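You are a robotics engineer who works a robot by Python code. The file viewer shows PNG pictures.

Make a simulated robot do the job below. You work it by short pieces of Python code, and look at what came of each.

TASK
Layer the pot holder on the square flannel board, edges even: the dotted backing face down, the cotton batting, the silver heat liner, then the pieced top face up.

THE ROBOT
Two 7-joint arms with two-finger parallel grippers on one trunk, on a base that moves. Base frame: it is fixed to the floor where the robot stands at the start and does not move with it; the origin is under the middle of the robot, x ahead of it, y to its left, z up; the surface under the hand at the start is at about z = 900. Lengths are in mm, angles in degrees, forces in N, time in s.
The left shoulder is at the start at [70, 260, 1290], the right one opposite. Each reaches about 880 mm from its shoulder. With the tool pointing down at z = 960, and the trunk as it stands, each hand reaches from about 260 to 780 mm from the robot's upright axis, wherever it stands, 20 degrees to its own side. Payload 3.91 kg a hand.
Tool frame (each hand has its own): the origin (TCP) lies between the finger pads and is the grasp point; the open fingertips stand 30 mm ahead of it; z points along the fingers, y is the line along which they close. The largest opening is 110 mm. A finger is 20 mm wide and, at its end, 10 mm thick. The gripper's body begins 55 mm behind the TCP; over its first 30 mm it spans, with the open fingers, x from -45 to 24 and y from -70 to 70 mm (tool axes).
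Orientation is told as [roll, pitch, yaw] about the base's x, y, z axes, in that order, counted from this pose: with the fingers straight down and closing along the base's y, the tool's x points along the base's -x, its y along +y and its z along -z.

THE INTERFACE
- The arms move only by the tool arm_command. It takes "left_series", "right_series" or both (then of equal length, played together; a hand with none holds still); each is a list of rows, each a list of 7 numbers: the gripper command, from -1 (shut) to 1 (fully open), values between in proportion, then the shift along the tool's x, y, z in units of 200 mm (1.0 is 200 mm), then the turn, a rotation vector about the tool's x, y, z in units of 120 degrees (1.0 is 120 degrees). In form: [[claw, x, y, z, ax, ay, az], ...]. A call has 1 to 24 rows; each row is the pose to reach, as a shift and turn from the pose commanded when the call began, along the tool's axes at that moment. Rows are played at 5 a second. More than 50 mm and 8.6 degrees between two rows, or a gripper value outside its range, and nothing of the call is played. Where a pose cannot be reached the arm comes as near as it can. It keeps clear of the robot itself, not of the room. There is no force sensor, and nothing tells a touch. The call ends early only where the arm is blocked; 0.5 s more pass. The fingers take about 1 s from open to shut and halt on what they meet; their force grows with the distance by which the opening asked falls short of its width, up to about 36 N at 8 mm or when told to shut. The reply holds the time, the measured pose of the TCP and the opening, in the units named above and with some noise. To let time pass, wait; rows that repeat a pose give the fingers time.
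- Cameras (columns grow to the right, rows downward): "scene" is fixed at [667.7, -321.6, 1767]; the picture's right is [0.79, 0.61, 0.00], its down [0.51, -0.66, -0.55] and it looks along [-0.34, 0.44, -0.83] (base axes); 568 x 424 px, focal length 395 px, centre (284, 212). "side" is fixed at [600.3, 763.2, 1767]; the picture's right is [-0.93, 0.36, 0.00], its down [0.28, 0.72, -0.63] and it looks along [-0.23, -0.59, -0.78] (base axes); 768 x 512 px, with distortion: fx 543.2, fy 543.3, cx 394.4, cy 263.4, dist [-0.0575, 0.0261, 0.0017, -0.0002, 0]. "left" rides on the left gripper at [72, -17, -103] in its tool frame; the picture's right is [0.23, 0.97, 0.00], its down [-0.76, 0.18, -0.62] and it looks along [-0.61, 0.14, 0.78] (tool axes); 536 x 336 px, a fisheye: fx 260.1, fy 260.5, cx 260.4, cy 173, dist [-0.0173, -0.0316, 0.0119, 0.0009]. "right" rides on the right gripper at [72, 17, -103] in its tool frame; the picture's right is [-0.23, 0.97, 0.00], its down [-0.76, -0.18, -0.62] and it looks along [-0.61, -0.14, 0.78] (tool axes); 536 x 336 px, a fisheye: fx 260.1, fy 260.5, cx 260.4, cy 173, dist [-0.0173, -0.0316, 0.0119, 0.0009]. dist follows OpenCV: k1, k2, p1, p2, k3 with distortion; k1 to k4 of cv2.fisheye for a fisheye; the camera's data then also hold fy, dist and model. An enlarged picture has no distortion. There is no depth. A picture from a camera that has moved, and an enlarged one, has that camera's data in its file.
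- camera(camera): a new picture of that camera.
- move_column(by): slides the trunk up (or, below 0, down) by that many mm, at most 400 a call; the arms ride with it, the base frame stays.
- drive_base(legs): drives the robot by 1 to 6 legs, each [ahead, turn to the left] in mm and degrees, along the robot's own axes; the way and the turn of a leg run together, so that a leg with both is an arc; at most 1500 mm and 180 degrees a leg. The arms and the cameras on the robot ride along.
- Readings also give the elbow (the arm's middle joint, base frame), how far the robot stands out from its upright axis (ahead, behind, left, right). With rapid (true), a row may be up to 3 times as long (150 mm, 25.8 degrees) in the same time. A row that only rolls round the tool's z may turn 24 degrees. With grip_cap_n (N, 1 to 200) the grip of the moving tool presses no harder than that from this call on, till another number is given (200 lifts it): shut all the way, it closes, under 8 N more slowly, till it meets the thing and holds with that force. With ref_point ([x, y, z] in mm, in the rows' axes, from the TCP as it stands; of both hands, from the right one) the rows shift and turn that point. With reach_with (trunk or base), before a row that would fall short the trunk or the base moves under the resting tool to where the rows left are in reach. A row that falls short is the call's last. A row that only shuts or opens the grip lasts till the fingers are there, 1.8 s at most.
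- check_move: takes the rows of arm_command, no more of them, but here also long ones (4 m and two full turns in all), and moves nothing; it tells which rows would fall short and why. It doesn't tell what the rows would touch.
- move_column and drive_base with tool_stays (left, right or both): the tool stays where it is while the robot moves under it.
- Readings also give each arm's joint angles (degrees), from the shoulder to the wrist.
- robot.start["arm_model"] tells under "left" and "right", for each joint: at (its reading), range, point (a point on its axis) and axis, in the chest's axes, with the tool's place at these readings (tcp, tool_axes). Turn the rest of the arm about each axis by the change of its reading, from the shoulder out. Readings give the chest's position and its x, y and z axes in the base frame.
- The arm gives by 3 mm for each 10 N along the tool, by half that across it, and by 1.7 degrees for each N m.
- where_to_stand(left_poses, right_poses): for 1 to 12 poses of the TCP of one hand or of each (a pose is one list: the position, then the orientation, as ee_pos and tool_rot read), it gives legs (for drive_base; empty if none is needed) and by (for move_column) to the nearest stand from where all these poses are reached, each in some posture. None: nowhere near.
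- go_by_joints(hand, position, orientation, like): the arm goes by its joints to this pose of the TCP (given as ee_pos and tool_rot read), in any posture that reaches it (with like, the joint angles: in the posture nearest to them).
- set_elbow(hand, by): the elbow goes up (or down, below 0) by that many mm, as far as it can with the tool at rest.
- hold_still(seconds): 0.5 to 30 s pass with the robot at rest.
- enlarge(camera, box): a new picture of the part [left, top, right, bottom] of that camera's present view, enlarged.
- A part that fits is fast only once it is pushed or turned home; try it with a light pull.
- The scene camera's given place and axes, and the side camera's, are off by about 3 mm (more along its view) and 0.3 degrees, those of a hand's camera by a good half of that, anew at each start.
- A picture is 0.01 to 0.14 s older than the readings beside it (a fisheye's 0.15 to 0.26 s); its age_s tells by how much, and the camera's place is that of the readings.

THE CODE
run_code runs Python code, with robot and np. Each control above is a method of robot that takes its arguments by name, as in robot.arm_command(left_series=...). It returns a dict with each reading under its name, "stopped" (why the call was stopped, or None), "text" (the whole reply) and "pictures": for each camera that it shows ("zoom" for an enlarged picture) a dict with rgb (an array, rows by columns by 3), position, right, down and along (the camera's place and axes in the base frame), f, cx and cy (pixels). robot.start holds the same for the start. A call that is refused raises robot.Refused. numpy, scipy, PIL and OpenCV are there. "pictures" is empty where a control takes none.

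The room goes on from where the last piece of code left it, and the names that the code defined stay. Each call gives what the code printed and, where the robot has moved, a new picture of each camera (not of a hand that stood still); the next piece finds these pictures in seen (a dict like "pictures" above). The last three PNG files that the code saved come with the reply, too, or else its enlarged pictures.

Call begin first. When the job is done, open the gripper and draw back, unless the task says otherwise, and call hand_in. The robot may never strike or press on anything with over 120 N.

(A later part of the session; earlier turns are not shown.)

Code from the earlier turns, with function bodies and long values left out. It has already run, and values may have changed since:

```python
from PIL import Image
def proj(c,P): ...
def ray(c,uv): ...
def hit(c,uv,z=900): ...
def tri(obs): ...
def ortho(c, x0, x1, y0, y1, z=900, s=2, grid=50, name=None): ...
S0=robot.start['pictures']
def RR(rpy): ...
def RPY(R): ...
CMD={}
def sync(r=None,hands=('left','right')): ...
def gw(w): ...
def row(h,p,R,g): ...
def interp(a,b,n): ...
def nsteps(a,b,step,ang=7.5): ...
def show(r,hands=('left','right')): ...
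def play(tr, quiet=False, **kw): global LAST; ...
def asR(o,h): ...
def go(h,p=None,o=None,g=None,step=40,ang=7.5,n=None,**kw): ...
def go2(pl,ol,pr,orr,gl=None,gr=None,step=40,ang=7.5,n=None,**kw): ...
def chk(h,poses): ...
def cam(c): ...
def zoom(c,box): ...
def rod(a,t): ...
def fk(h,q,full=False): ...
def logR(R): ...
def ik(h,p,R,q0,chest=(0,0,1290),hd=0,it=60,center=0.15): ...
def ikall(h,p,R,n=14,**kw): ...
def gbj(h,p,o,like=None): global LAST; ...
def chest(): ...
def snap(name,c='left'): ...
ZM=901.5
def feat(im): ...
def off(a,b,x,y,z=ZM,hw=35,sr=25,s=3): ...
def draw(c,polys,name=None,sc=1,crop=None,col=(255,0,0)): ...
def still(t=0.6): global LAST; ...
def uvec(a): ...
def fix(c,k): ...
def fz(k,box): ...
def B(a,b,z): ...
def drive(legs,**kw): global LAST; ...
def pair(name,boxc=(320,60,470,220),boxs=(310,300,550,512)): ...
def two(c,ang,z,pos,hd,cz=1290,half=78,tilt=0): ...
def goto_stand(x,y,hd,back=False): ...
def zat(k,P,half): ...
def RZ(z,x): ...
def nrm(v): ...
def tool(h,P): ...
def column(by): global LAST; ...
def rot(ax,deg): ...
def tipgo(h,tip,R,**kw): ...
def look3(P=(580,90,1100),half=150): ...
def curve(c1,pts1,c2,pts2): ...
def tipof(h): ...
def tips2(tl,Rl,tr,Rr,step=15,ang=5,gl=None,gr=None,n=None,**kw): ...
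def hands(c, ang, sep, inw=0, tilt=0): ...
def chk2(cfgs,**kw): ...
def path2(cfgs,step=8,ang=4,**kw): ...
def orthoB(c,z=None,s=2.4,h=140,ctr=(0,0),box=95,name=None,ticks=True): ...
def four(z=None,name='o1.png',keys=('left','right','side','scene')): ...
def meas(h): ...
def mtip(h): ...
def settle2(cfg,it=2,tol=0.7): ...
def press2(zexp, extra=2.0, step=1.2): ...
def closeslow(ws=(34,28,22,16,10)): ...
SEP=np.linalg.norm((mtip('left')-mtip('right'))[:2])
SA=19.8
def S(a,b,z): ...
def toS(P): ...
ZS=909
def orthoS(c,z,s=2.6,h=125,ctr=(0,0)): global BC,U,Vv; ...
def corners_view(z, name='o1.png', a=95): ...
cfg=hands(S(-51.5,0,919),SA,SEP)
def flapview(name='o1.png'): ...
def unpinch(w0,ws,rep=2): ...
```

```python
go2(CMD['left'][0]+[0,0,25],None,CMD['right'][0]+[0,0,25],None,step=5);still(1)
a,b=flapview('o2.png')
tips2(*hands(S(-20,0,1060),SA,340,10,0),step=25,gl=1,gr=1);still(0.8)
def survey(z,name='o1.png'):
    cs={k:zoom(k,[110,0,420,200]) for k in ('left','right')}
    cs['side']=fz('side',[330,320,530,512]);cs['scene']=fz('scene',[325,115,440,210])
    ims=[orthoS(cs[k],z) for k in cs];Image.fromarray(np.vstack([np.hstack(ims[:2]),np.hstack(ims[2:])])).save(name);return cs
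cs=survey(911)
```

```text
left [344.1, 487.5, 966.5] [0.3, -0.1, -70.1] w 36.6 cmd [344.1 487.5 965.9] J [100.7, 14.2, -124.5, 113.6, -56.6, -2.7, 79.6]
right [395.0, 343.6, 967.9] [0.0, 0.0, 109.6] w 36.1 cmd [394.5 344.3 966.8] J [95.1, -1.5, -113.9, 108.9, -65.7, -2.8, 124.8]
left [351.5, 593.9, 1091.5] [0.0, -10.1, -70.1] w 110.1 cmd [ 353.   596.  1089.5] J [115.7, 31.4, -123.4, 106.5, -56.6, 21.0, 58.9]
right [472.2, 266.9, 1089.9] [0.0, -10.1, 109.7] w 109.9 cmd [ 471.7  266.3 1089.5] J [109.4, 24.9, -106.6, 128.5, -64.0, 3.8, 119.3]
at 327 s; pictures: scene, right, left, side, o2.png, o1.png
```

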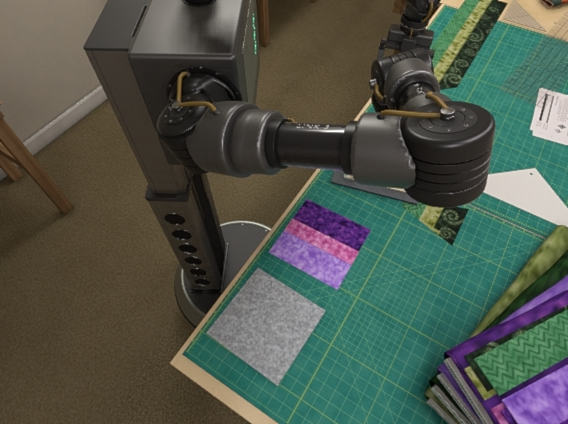

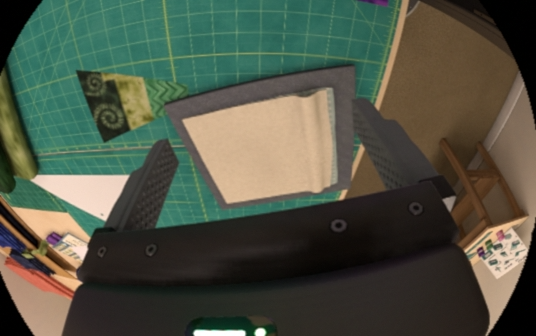

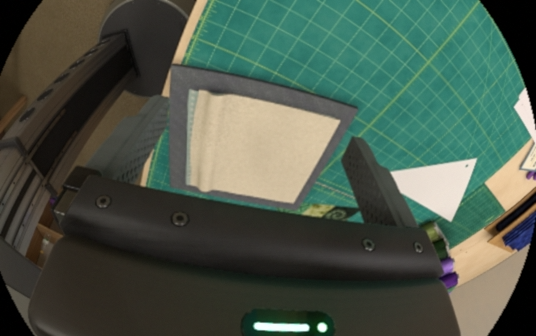

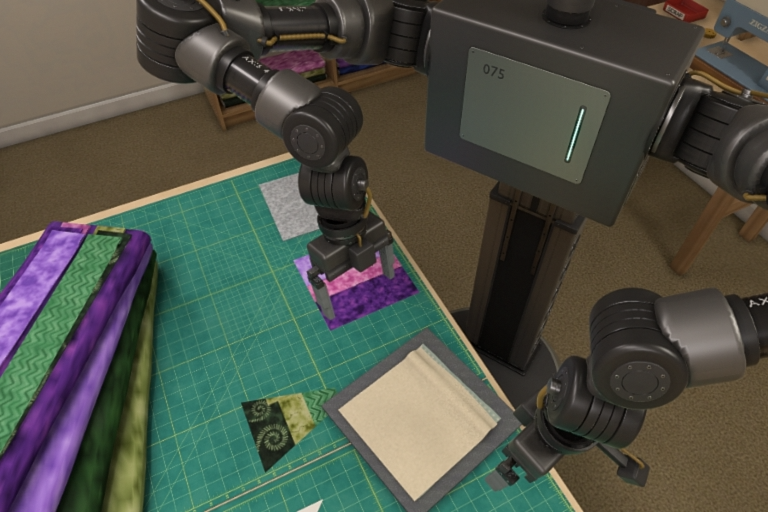

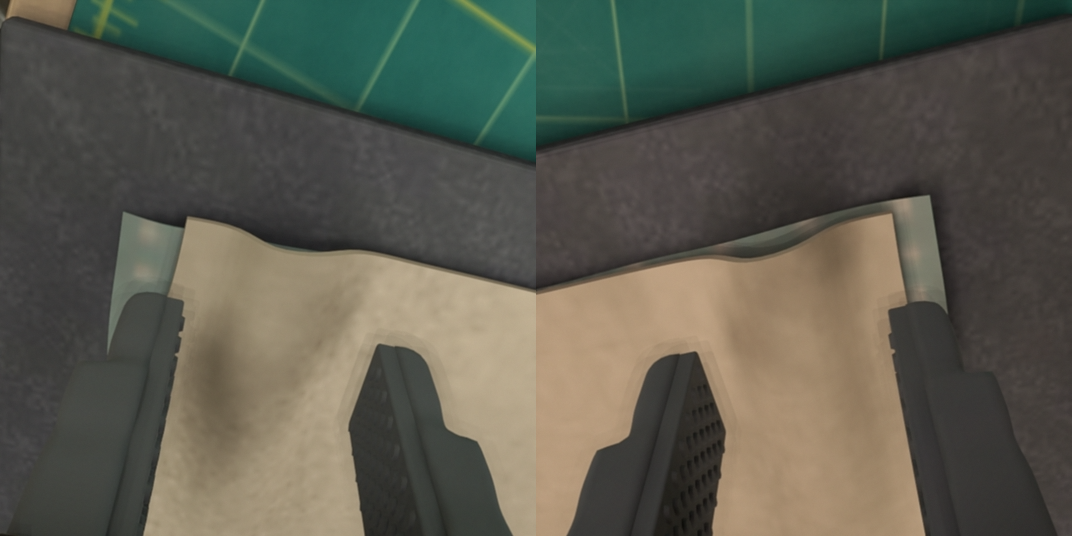

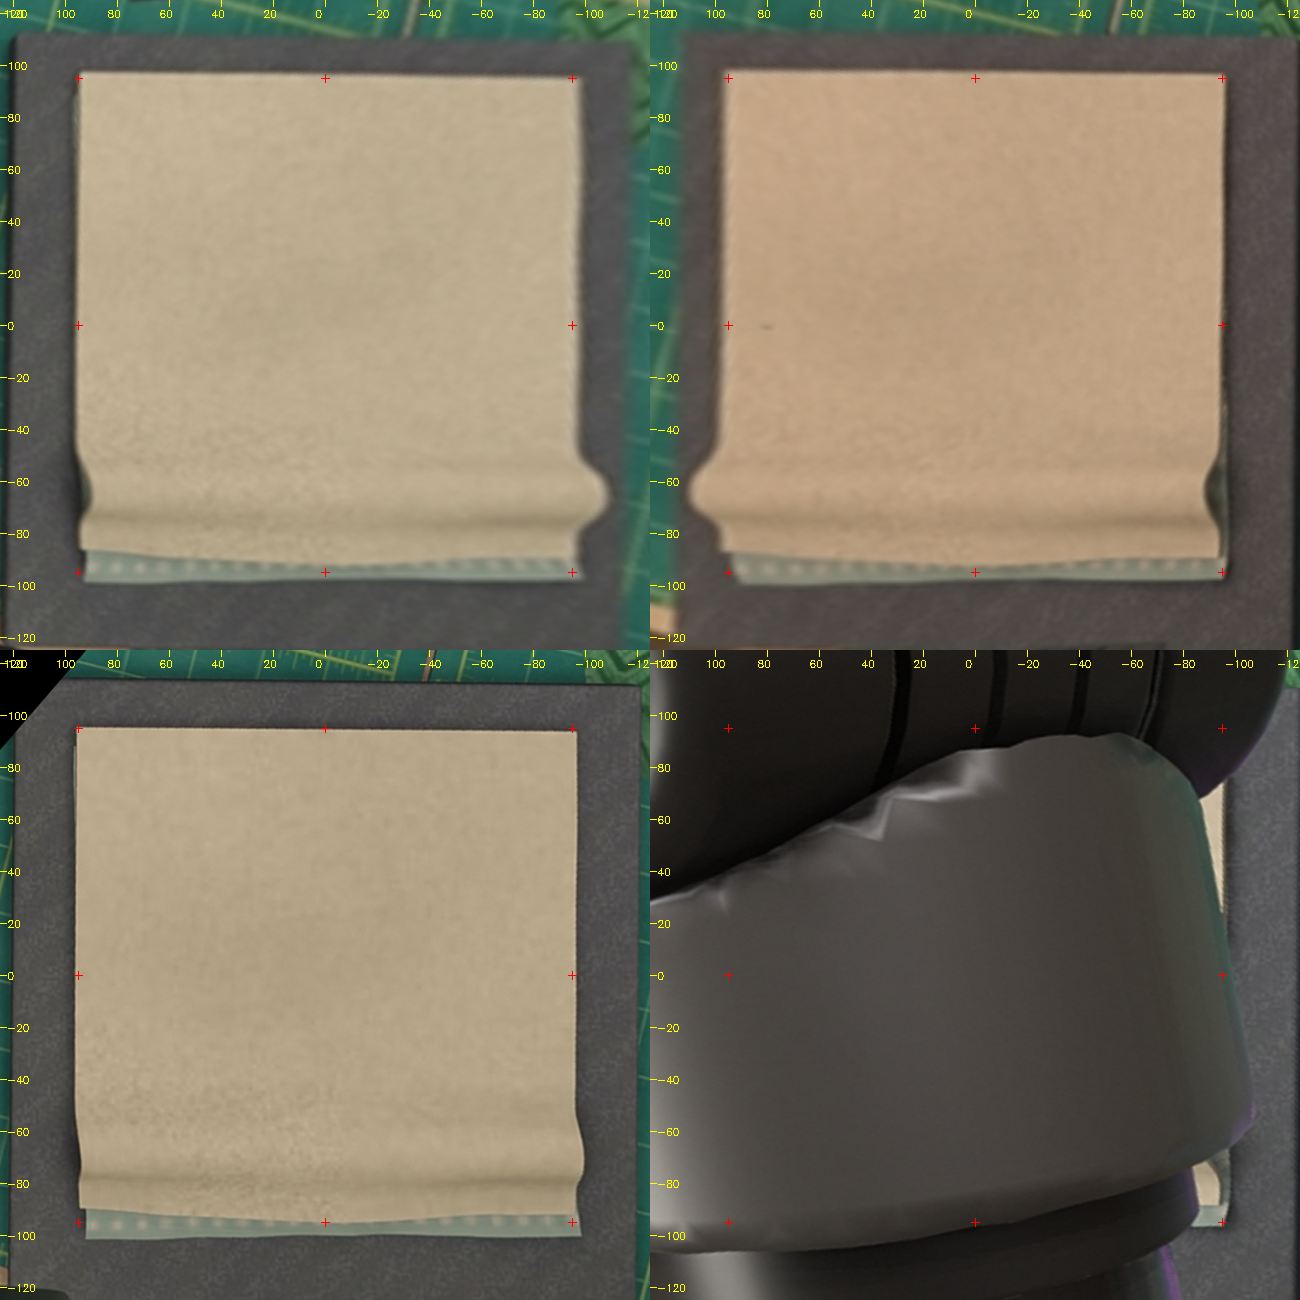

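```python
def pat(a,sep,z,inw=0,hold=3,b0=0,up=22):
    tips2(*hands(S(a,b0,z+up),SA,sep,inw),step=25,gl=-1,gr=-1,quiet=True)
    path2([hands(S(a,b0,z+8),SA,sep,inw)],step=7,quiet=True)
    path2([hands(S(a,b0,z),SA,sep,inw)]*1,step=3,quiet=True)
    go2(None,None,None,None,n=hold,quiet=True);print(toS(mtip('left')),toS(mtip('right')))
    tips2(*hands(S(a,b0,z+up),SA,sep,inw),step=8,quiet=True)
tips2(*hands(S(-63,0,960),SA,160),step=25,gl=-1,gr=-1)
pat(-63,160,910)
still(0.5);flapview('o2.png')
cs['side']=fz('side',[330,320,530,512]);Image.fromarray(orthoS(cs['side'],912)).save('o1.png')
```

```text
left [343.9, 494.2, 991.4] [0.3, -0.1, -70.1] w 0.0 cmd [344.8 491.9 990. ] J [104.7, 15.4, -123.6, 115.7, -57.3, 0.5, 80.4]
right [399.6, 342.2, 989.8] [-0.1, 0.0, 109.8] w 0.0 cmd [399.  341.3 990. ] J [98.4, -0.3, -111.9, 111.1, -66.7, 0.0, 125.8]
[-62.7  79.7 912.2] [-63.6 -79.7 912.6]
at 335 s; pictures: scene, right, left, side, o2.png, o1.png
```

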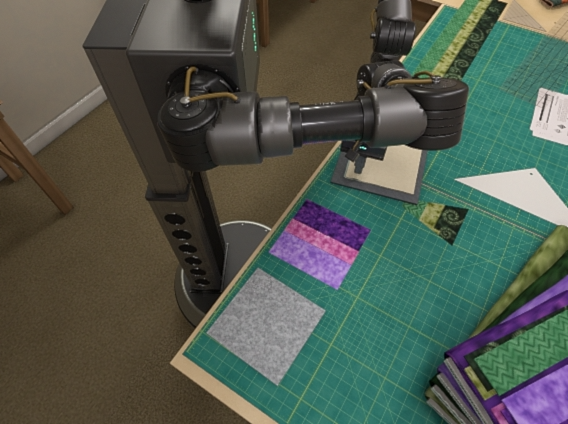

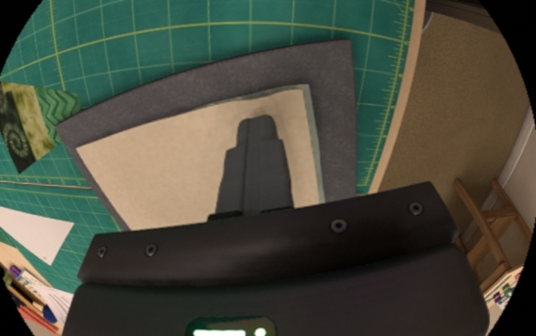

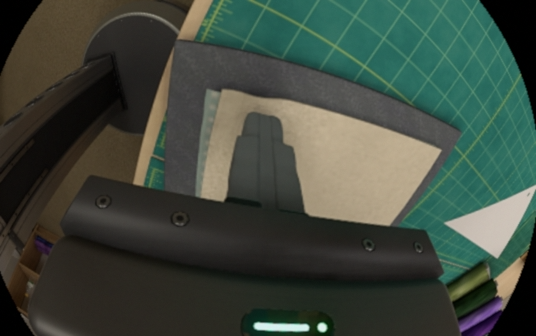

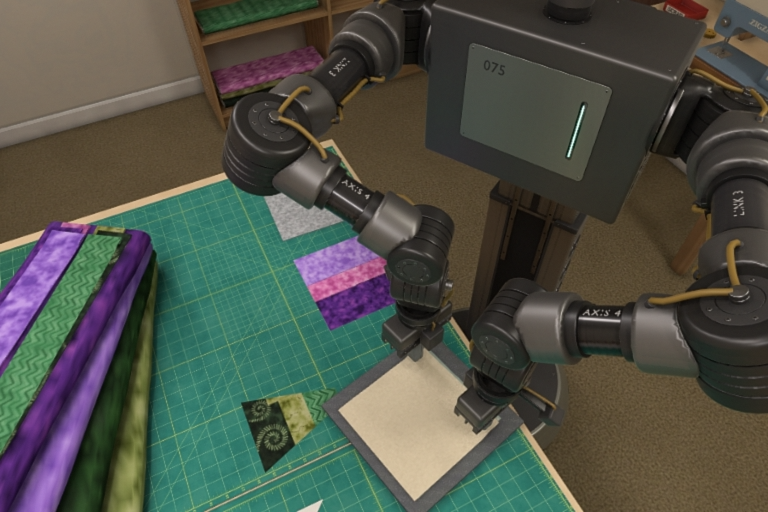

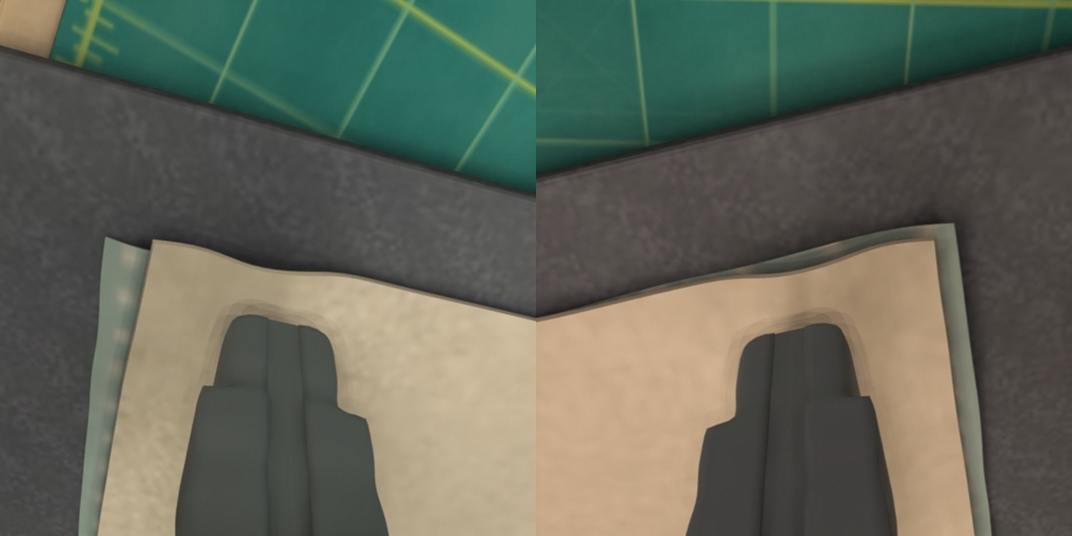

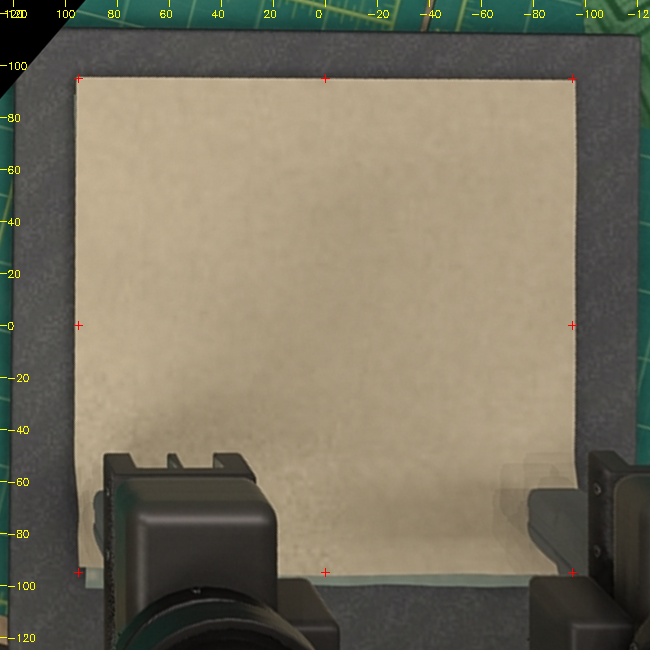

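```python
tips2(*hands(S(-60,0,945),SA,150),step=10,quiet=True)
tips2(*hands(S(110,0,945),SA,150),step=20,quiet=True)
cfg=hands(S(110,0,913),SA,150);tips2(*cfg,step=8,quiet=True);settle2(cfg)
cfg=hands(S(110,0,909.3),SA,150);tips2(*cfg,n=2,quiet=True);settle2(cfg,it=2,tol=0.5)
print(toS(mtip('left')),toS(mtip('right')))
a,b=flapview('o2.png')
Image.fromarray(np.hstack([orthoS(a,911,s=10,h=28,ctr=(95,85)),orthoS(b,911,s=10,h=28,ctr=(95,-85))])).save('o1.png')
```

```text
err [-0.  -0.5  0.4] [0.4 0.2 0.9]
err [-0. -0.  1.] [-0.2  0.1  1.3]
[110.   75.  910.3] [109.9 -74.9 910.6]
at 346 s; pictures: scene, right, left, side, o2.png, o1.png
```

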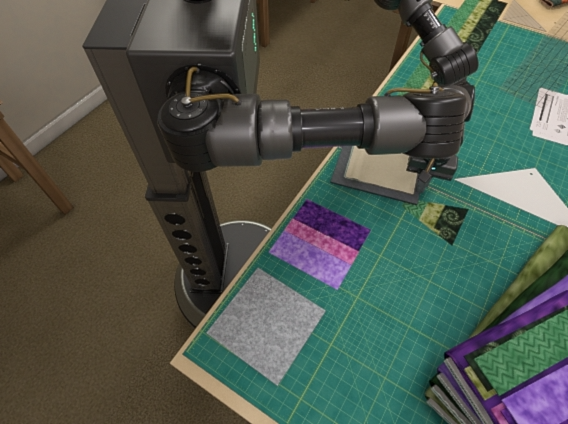

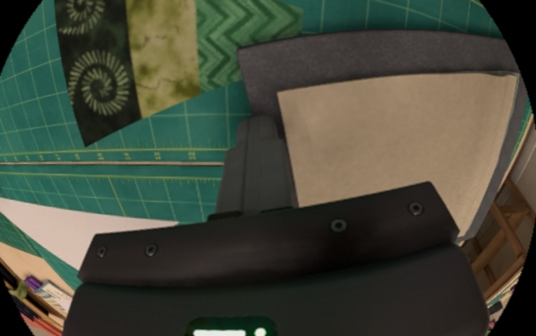

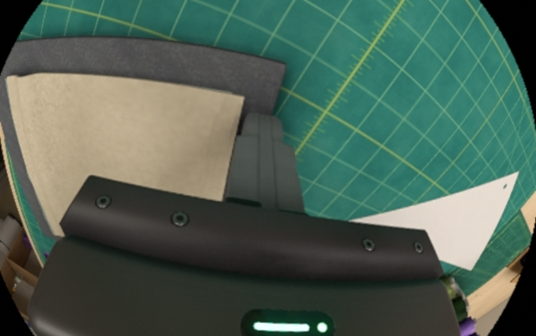

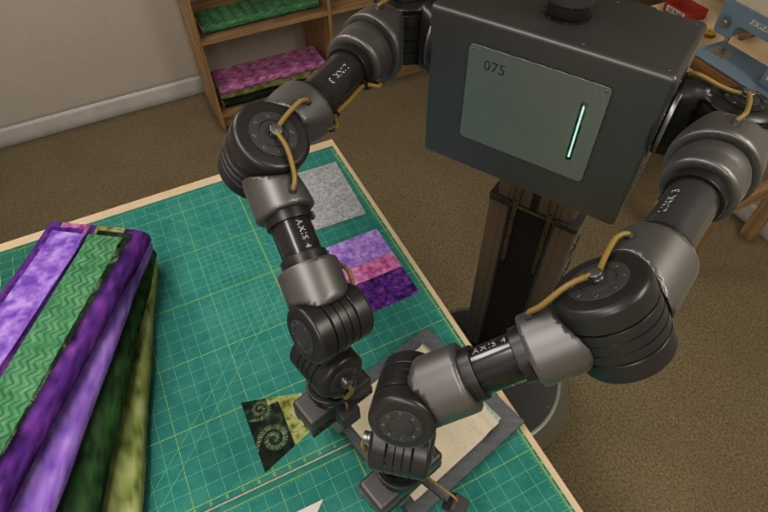

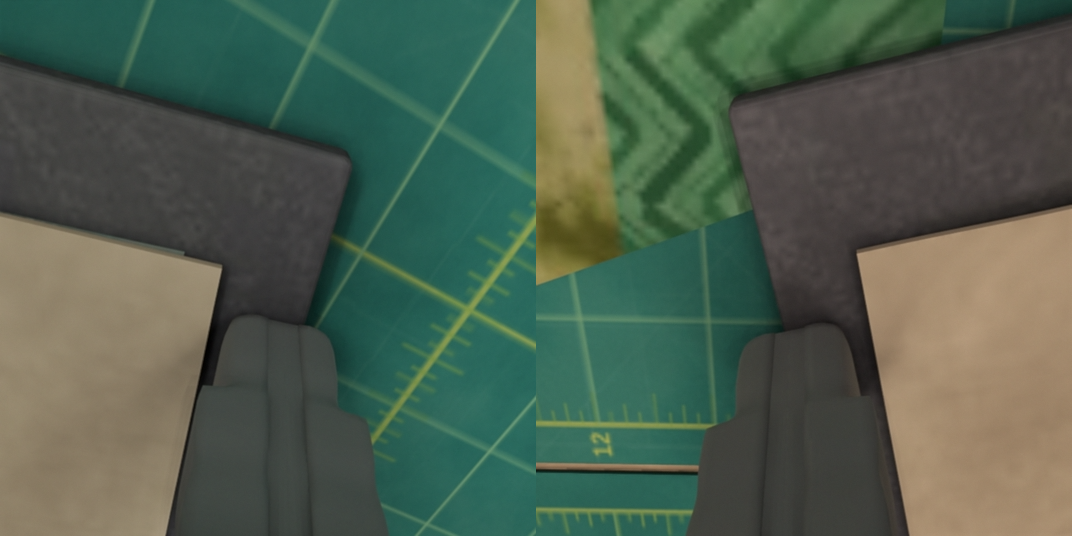

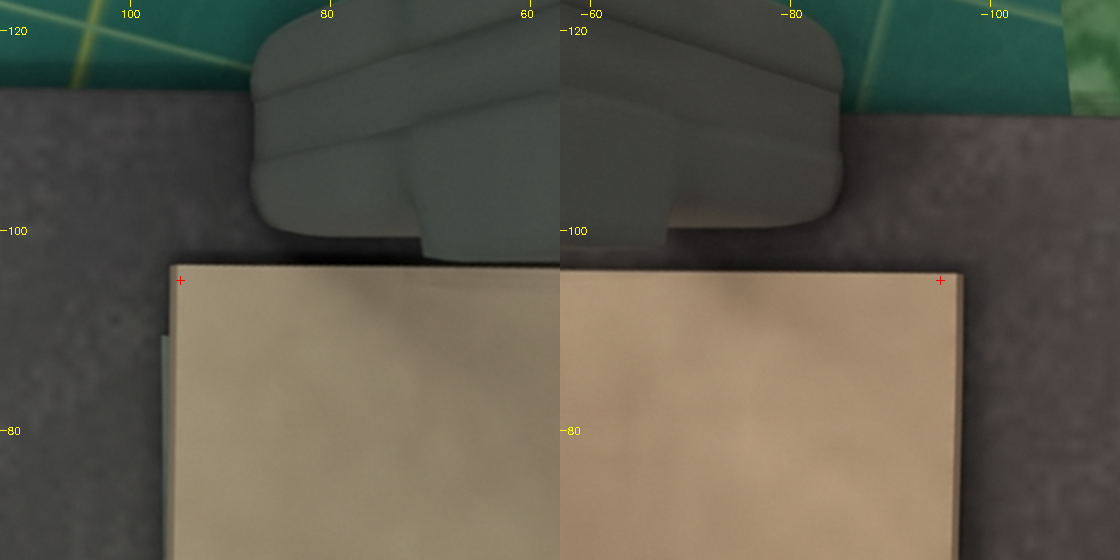

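```python
print(toS(tipof('left')),toS(tipof('right')))
def hover_to(z,tol=0.35,it=5):
    for _ in range(it):
        e={h:z[i]-mtip(h)[2] for i,h in enumerate(('left','right'))}
        if max(abs(v) for v in e.values())<tol: break
        go2(CMD['left'][0]+[0,0,np.clip(e['left']*1.2,-1.2,1.2) if abs(e['left'])>tol else 0],None,CMD['right'][0]+[0,0,np.clip(e['right']*1.2,-1.2,1.2) if abs(e['right'])>tol else 0],None,n=2,quiet=True)
        print('z',np.round([mtip('left')[2],mtip('right')[2],tipof('left')[2],tipof('right')[2]],1))
hover_to([911.2,911.4])
u=uvec(SA)
go2(CMD['left'][0]-u*6.5,None,CMD['right'][0]-u*7,None,n=6,quiet=True);still(0.5)
print(toS(mtip('left')),toS(mtip('right')))
a,b=flapview('o2.png')
Image.fromarray(np.hstack([orthoS(a,912,s=10,h=28,ctr=(95,85)),orthoS(b,912,s=10,h=28,ctr=(95,-85))])).save('o1.png')
```

```text
[109.3  75.2 907.4] [108.9 -75.6 907.5]
z [910.3 910.4 908.5 908.5]
z [909.6 910.1 909.5 909.7]
z [911.  911.5 910.7 910.9]
[103.6  74.9 912. ] [103.1 -76.3 912. ]
at 350 s; pictures: scene, right, left, side, o2.png, o1.png
```

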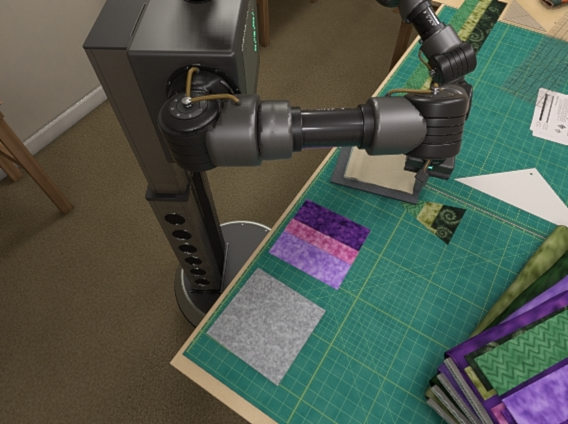

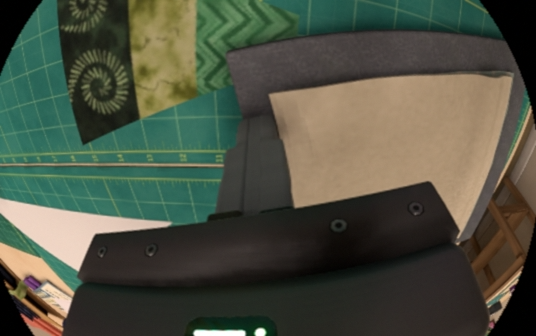

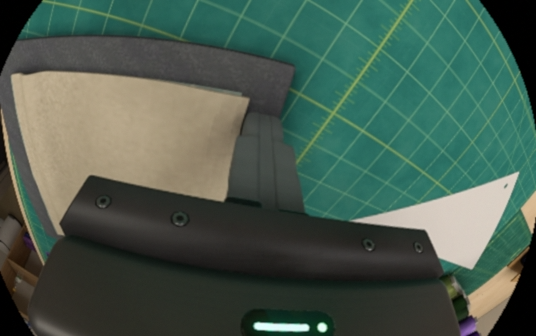

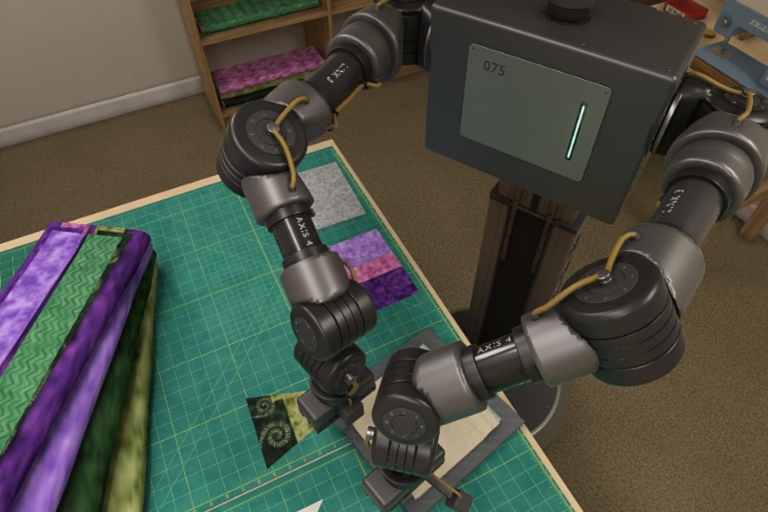

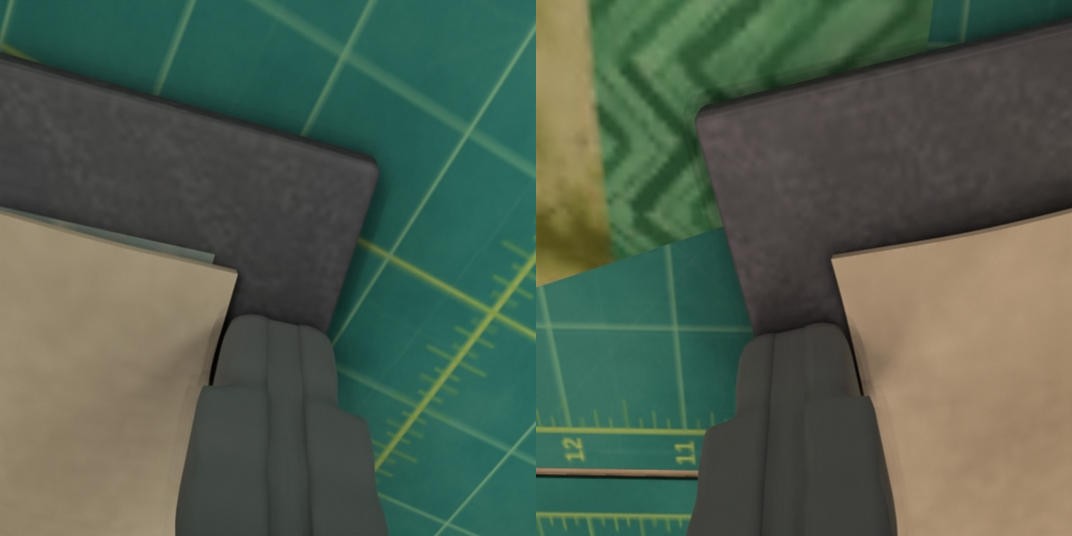

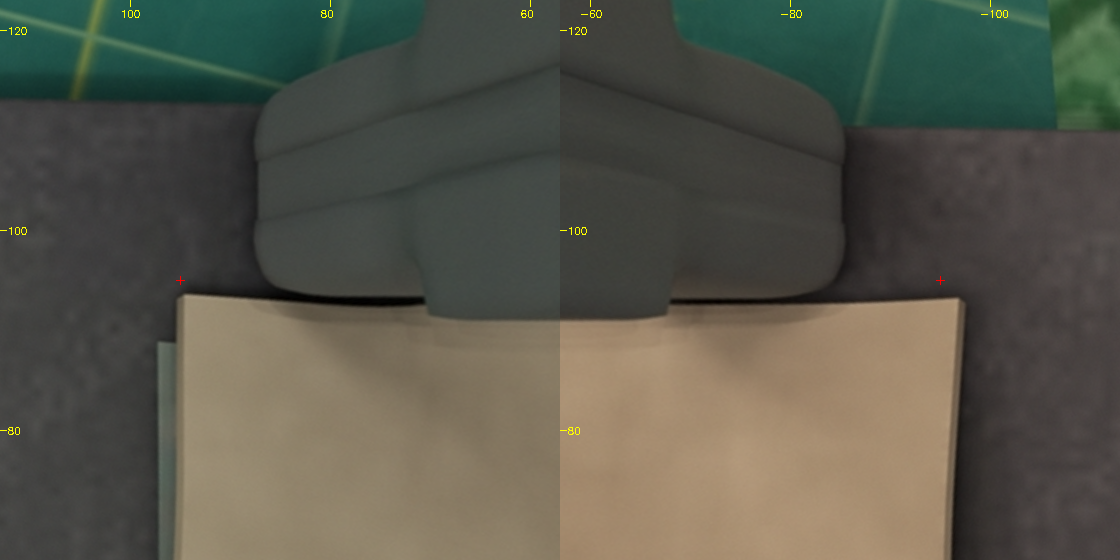

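```python
go2(CMD['left'][0]-u*4.5,None,CMD['right'][0]-u*3,None,n=4,quiet=True);still(0.5)
print(toS(mtip('left')),toS(mtip('right')))
go2(CMD['left'][0]+u*4,None,CMD['right'][0]+u*4,None,n=2,quiet=True)
go2(CMD['left'][0]+[0,0,30],None,CMD['right'][0]+[0,0,30],None,step=10,quiet=True)
def viewpose(): tips2(*hands(S(0,0,1040),SA,330,10,0),step=25,gl=1,gr=1,quiet=True);still(0.8)
viewpose();cs=survey(912)
```

```text
[ 99.1  75.2 911. ] [100.2 -75.3 911.8]
at 357 s; pictures: scene, right, left, side, o1.png
```

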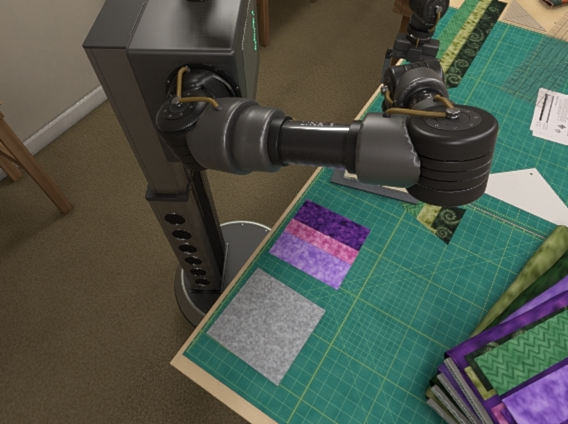

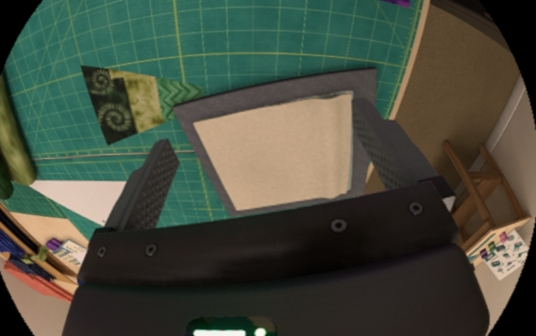

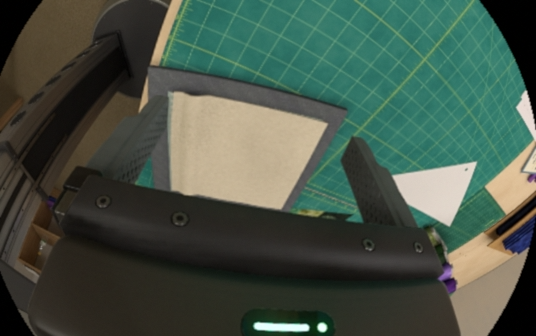

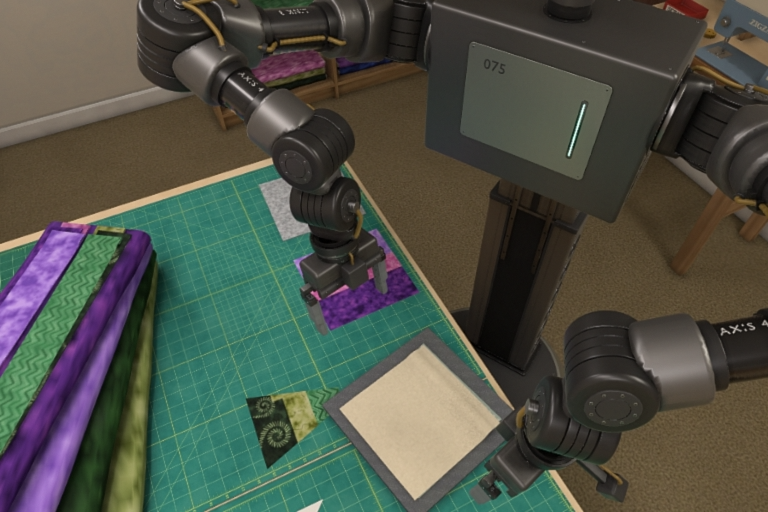

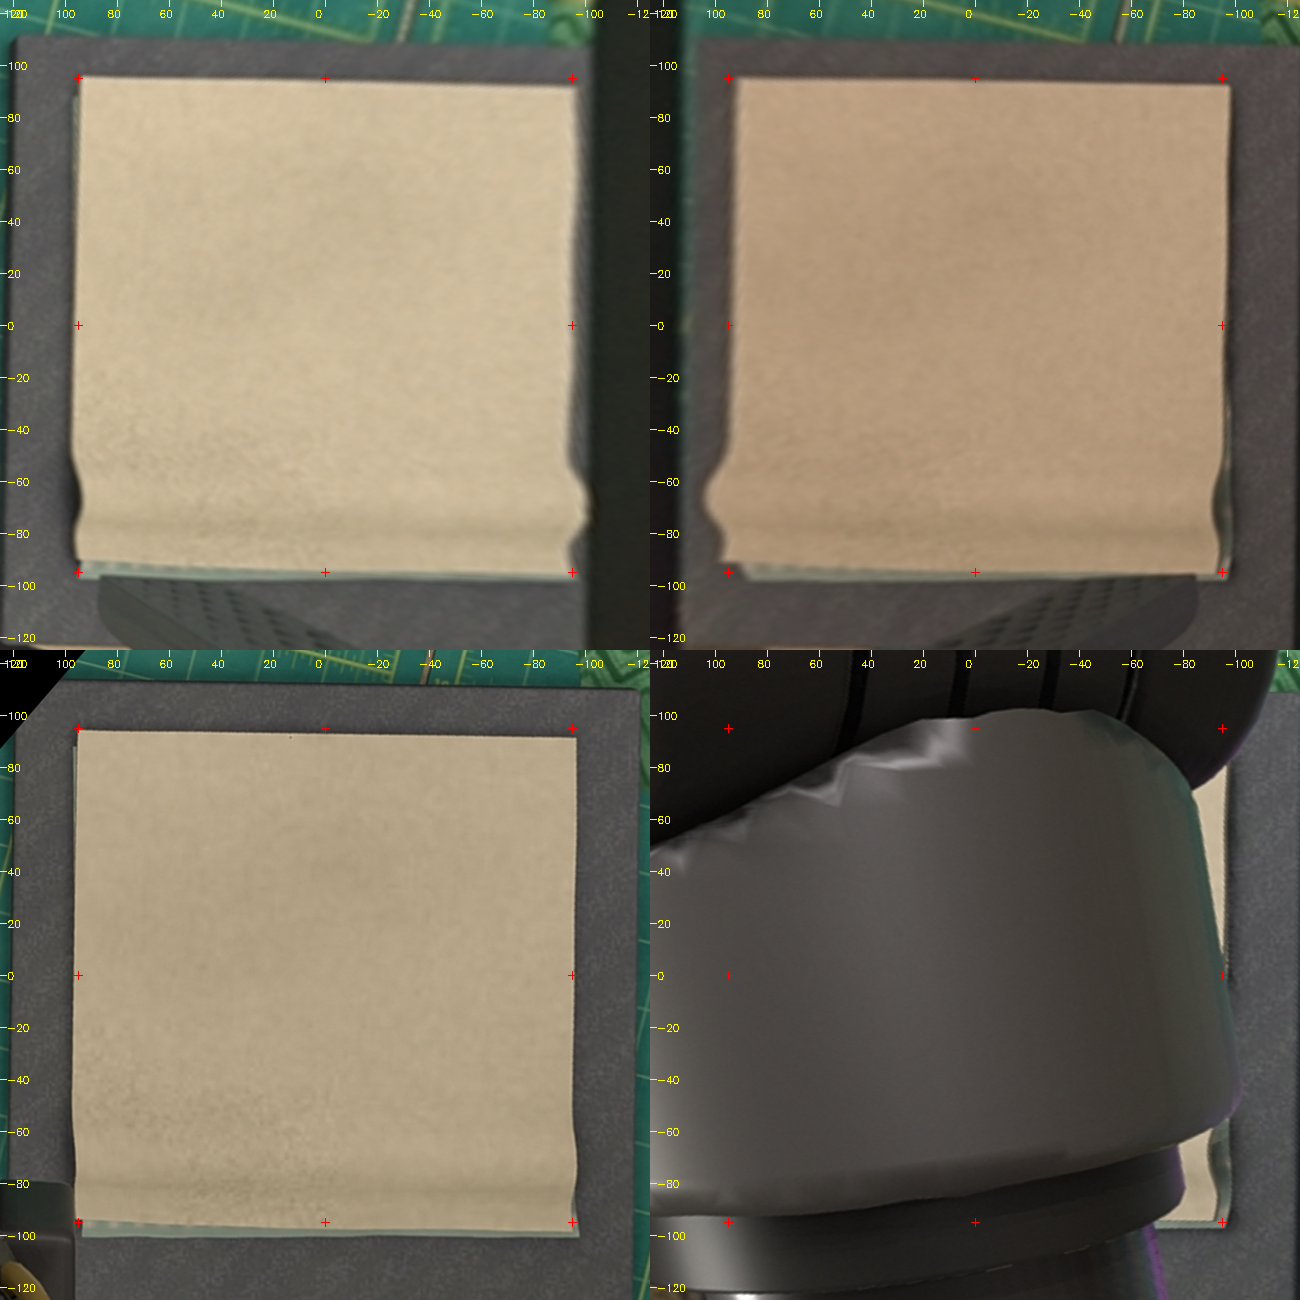

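```python
n=fz('side',[220,320,540,512])
a=ortho(fix(S0['side'],'side'),260,720,270,620,z=ZM,s=1.7);b=ortho(n,260,720,270,620,z=ZM,s=1.7)
Image.fromarray(np.hstack([a,b])).save('o1.png')
s0=fix(S0['side'],'side')
for p in [(665,365),(560,260),(690,450),(350,290)]: print(p,off(s0,n,*p,hw=30,sr=15))
```

```text
(665, 365) [-7.   -3.    0.67]
(560, 260) [-0.33  0.67  0.71]
(690, 450) [-0.33  0.67  0.6 ]
(350, 290) [0.67 1.   0.19]
at 357 s; pictures: o1.png
```

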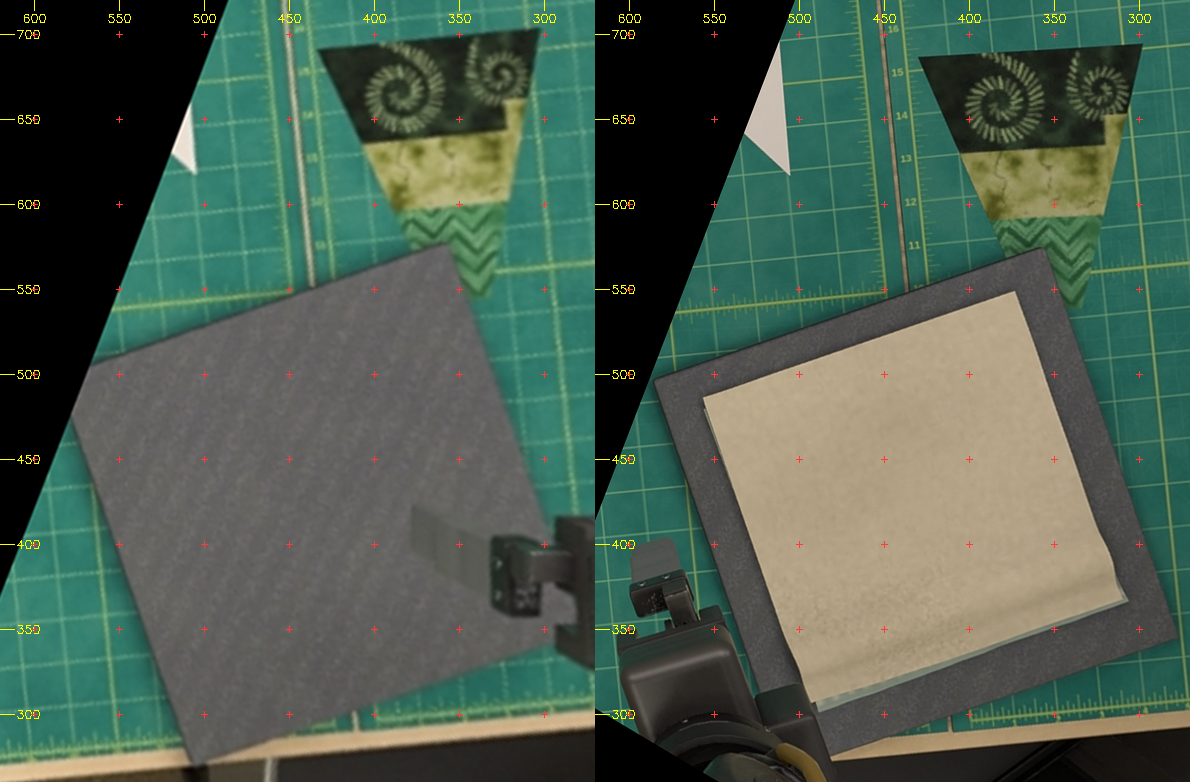

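```python
def hover1(h,z,tol=0.35,it=5):
    for _ in range(it):
        e=z-mtip(h)[2]
        if abs(e)<tol: break
        go(h,CMD[h][0]+[0,0,np.clip(e,-1.2,1.2)],n=2,quiet=True)
    print(h,toS(mtip(h)))
Rl=RR([0,0,SA-90]);Rr=RR([0,0,SA+90])
tipgo('left',S(109,72,945),Rl,g=-1,step=25,quiet=True);tipgo('left',S(109,72,914),Rl,step=8,quiet=True);hover1('left',911.6)
go('left',CMD['left'][0]-u*10,n=7,quiet=True);still(0.5);print(toS(mtip('left')))
a=zoom('left',[100,40,340,170]);Image.fromarray(a['rgb']).save('o1.png')
go('left',CMD['left'][0]-u*4,n=4,quiet=True);still(0.5);print(toS(mtip('left')))
a=zoom('left',[100,40,340,170]);Image.fromarray(a['rgb']).save('o2.png')
```

```text
left [109.7  73.5 909.6]
[ 98.7  71.4 908.9]
[ 96.1  72.7 910.4]
at 368 s; pictures: scene, left, side, o1.png, o2.png
```

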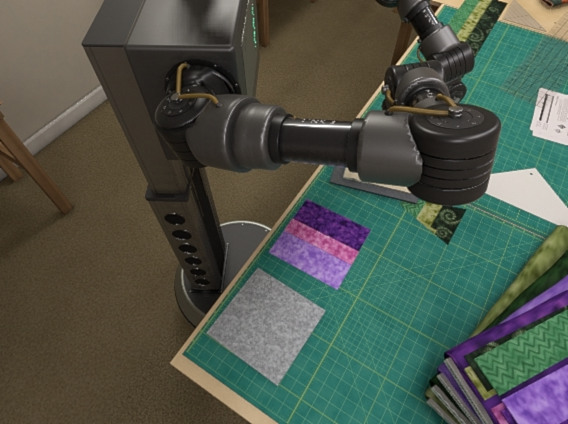

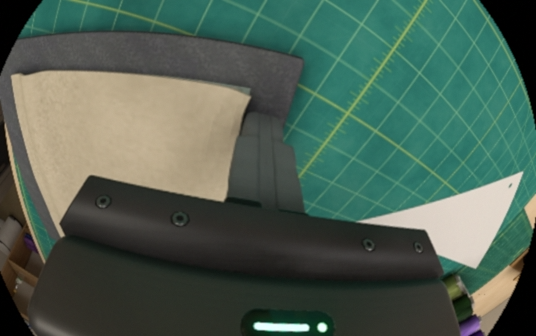

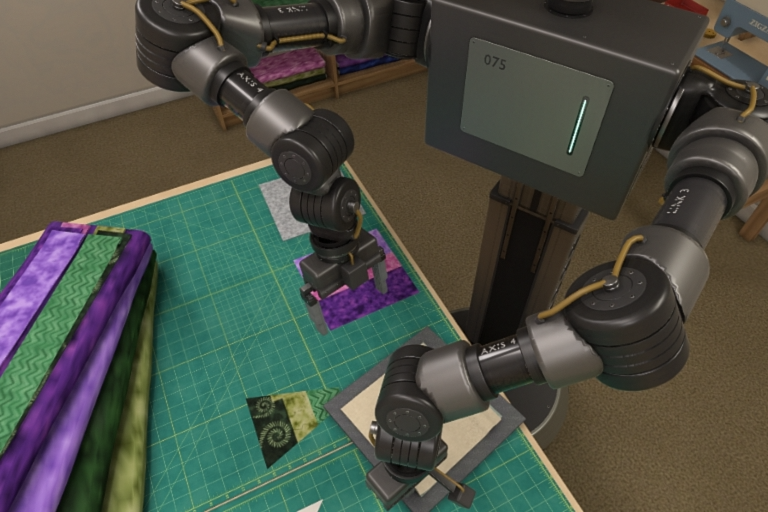

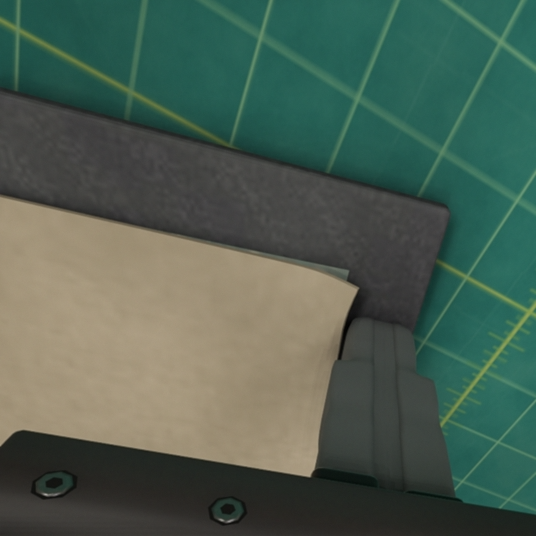

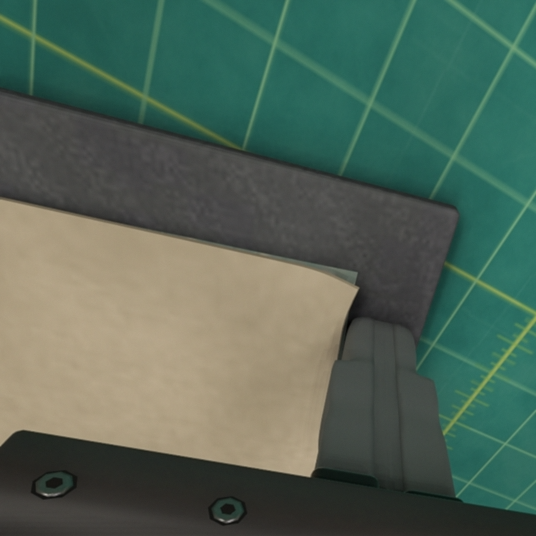

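```python
go('left',CMD['left'][0]+u*5+[0,0,2],n=2,quiet=True);go('left',CMD['left'][0]+[0,0,30],step=10,quiet=True)
viewpose();cs=survey(912)
```

```text
at 373 s; pictures: scene, left, side, o1.png
```

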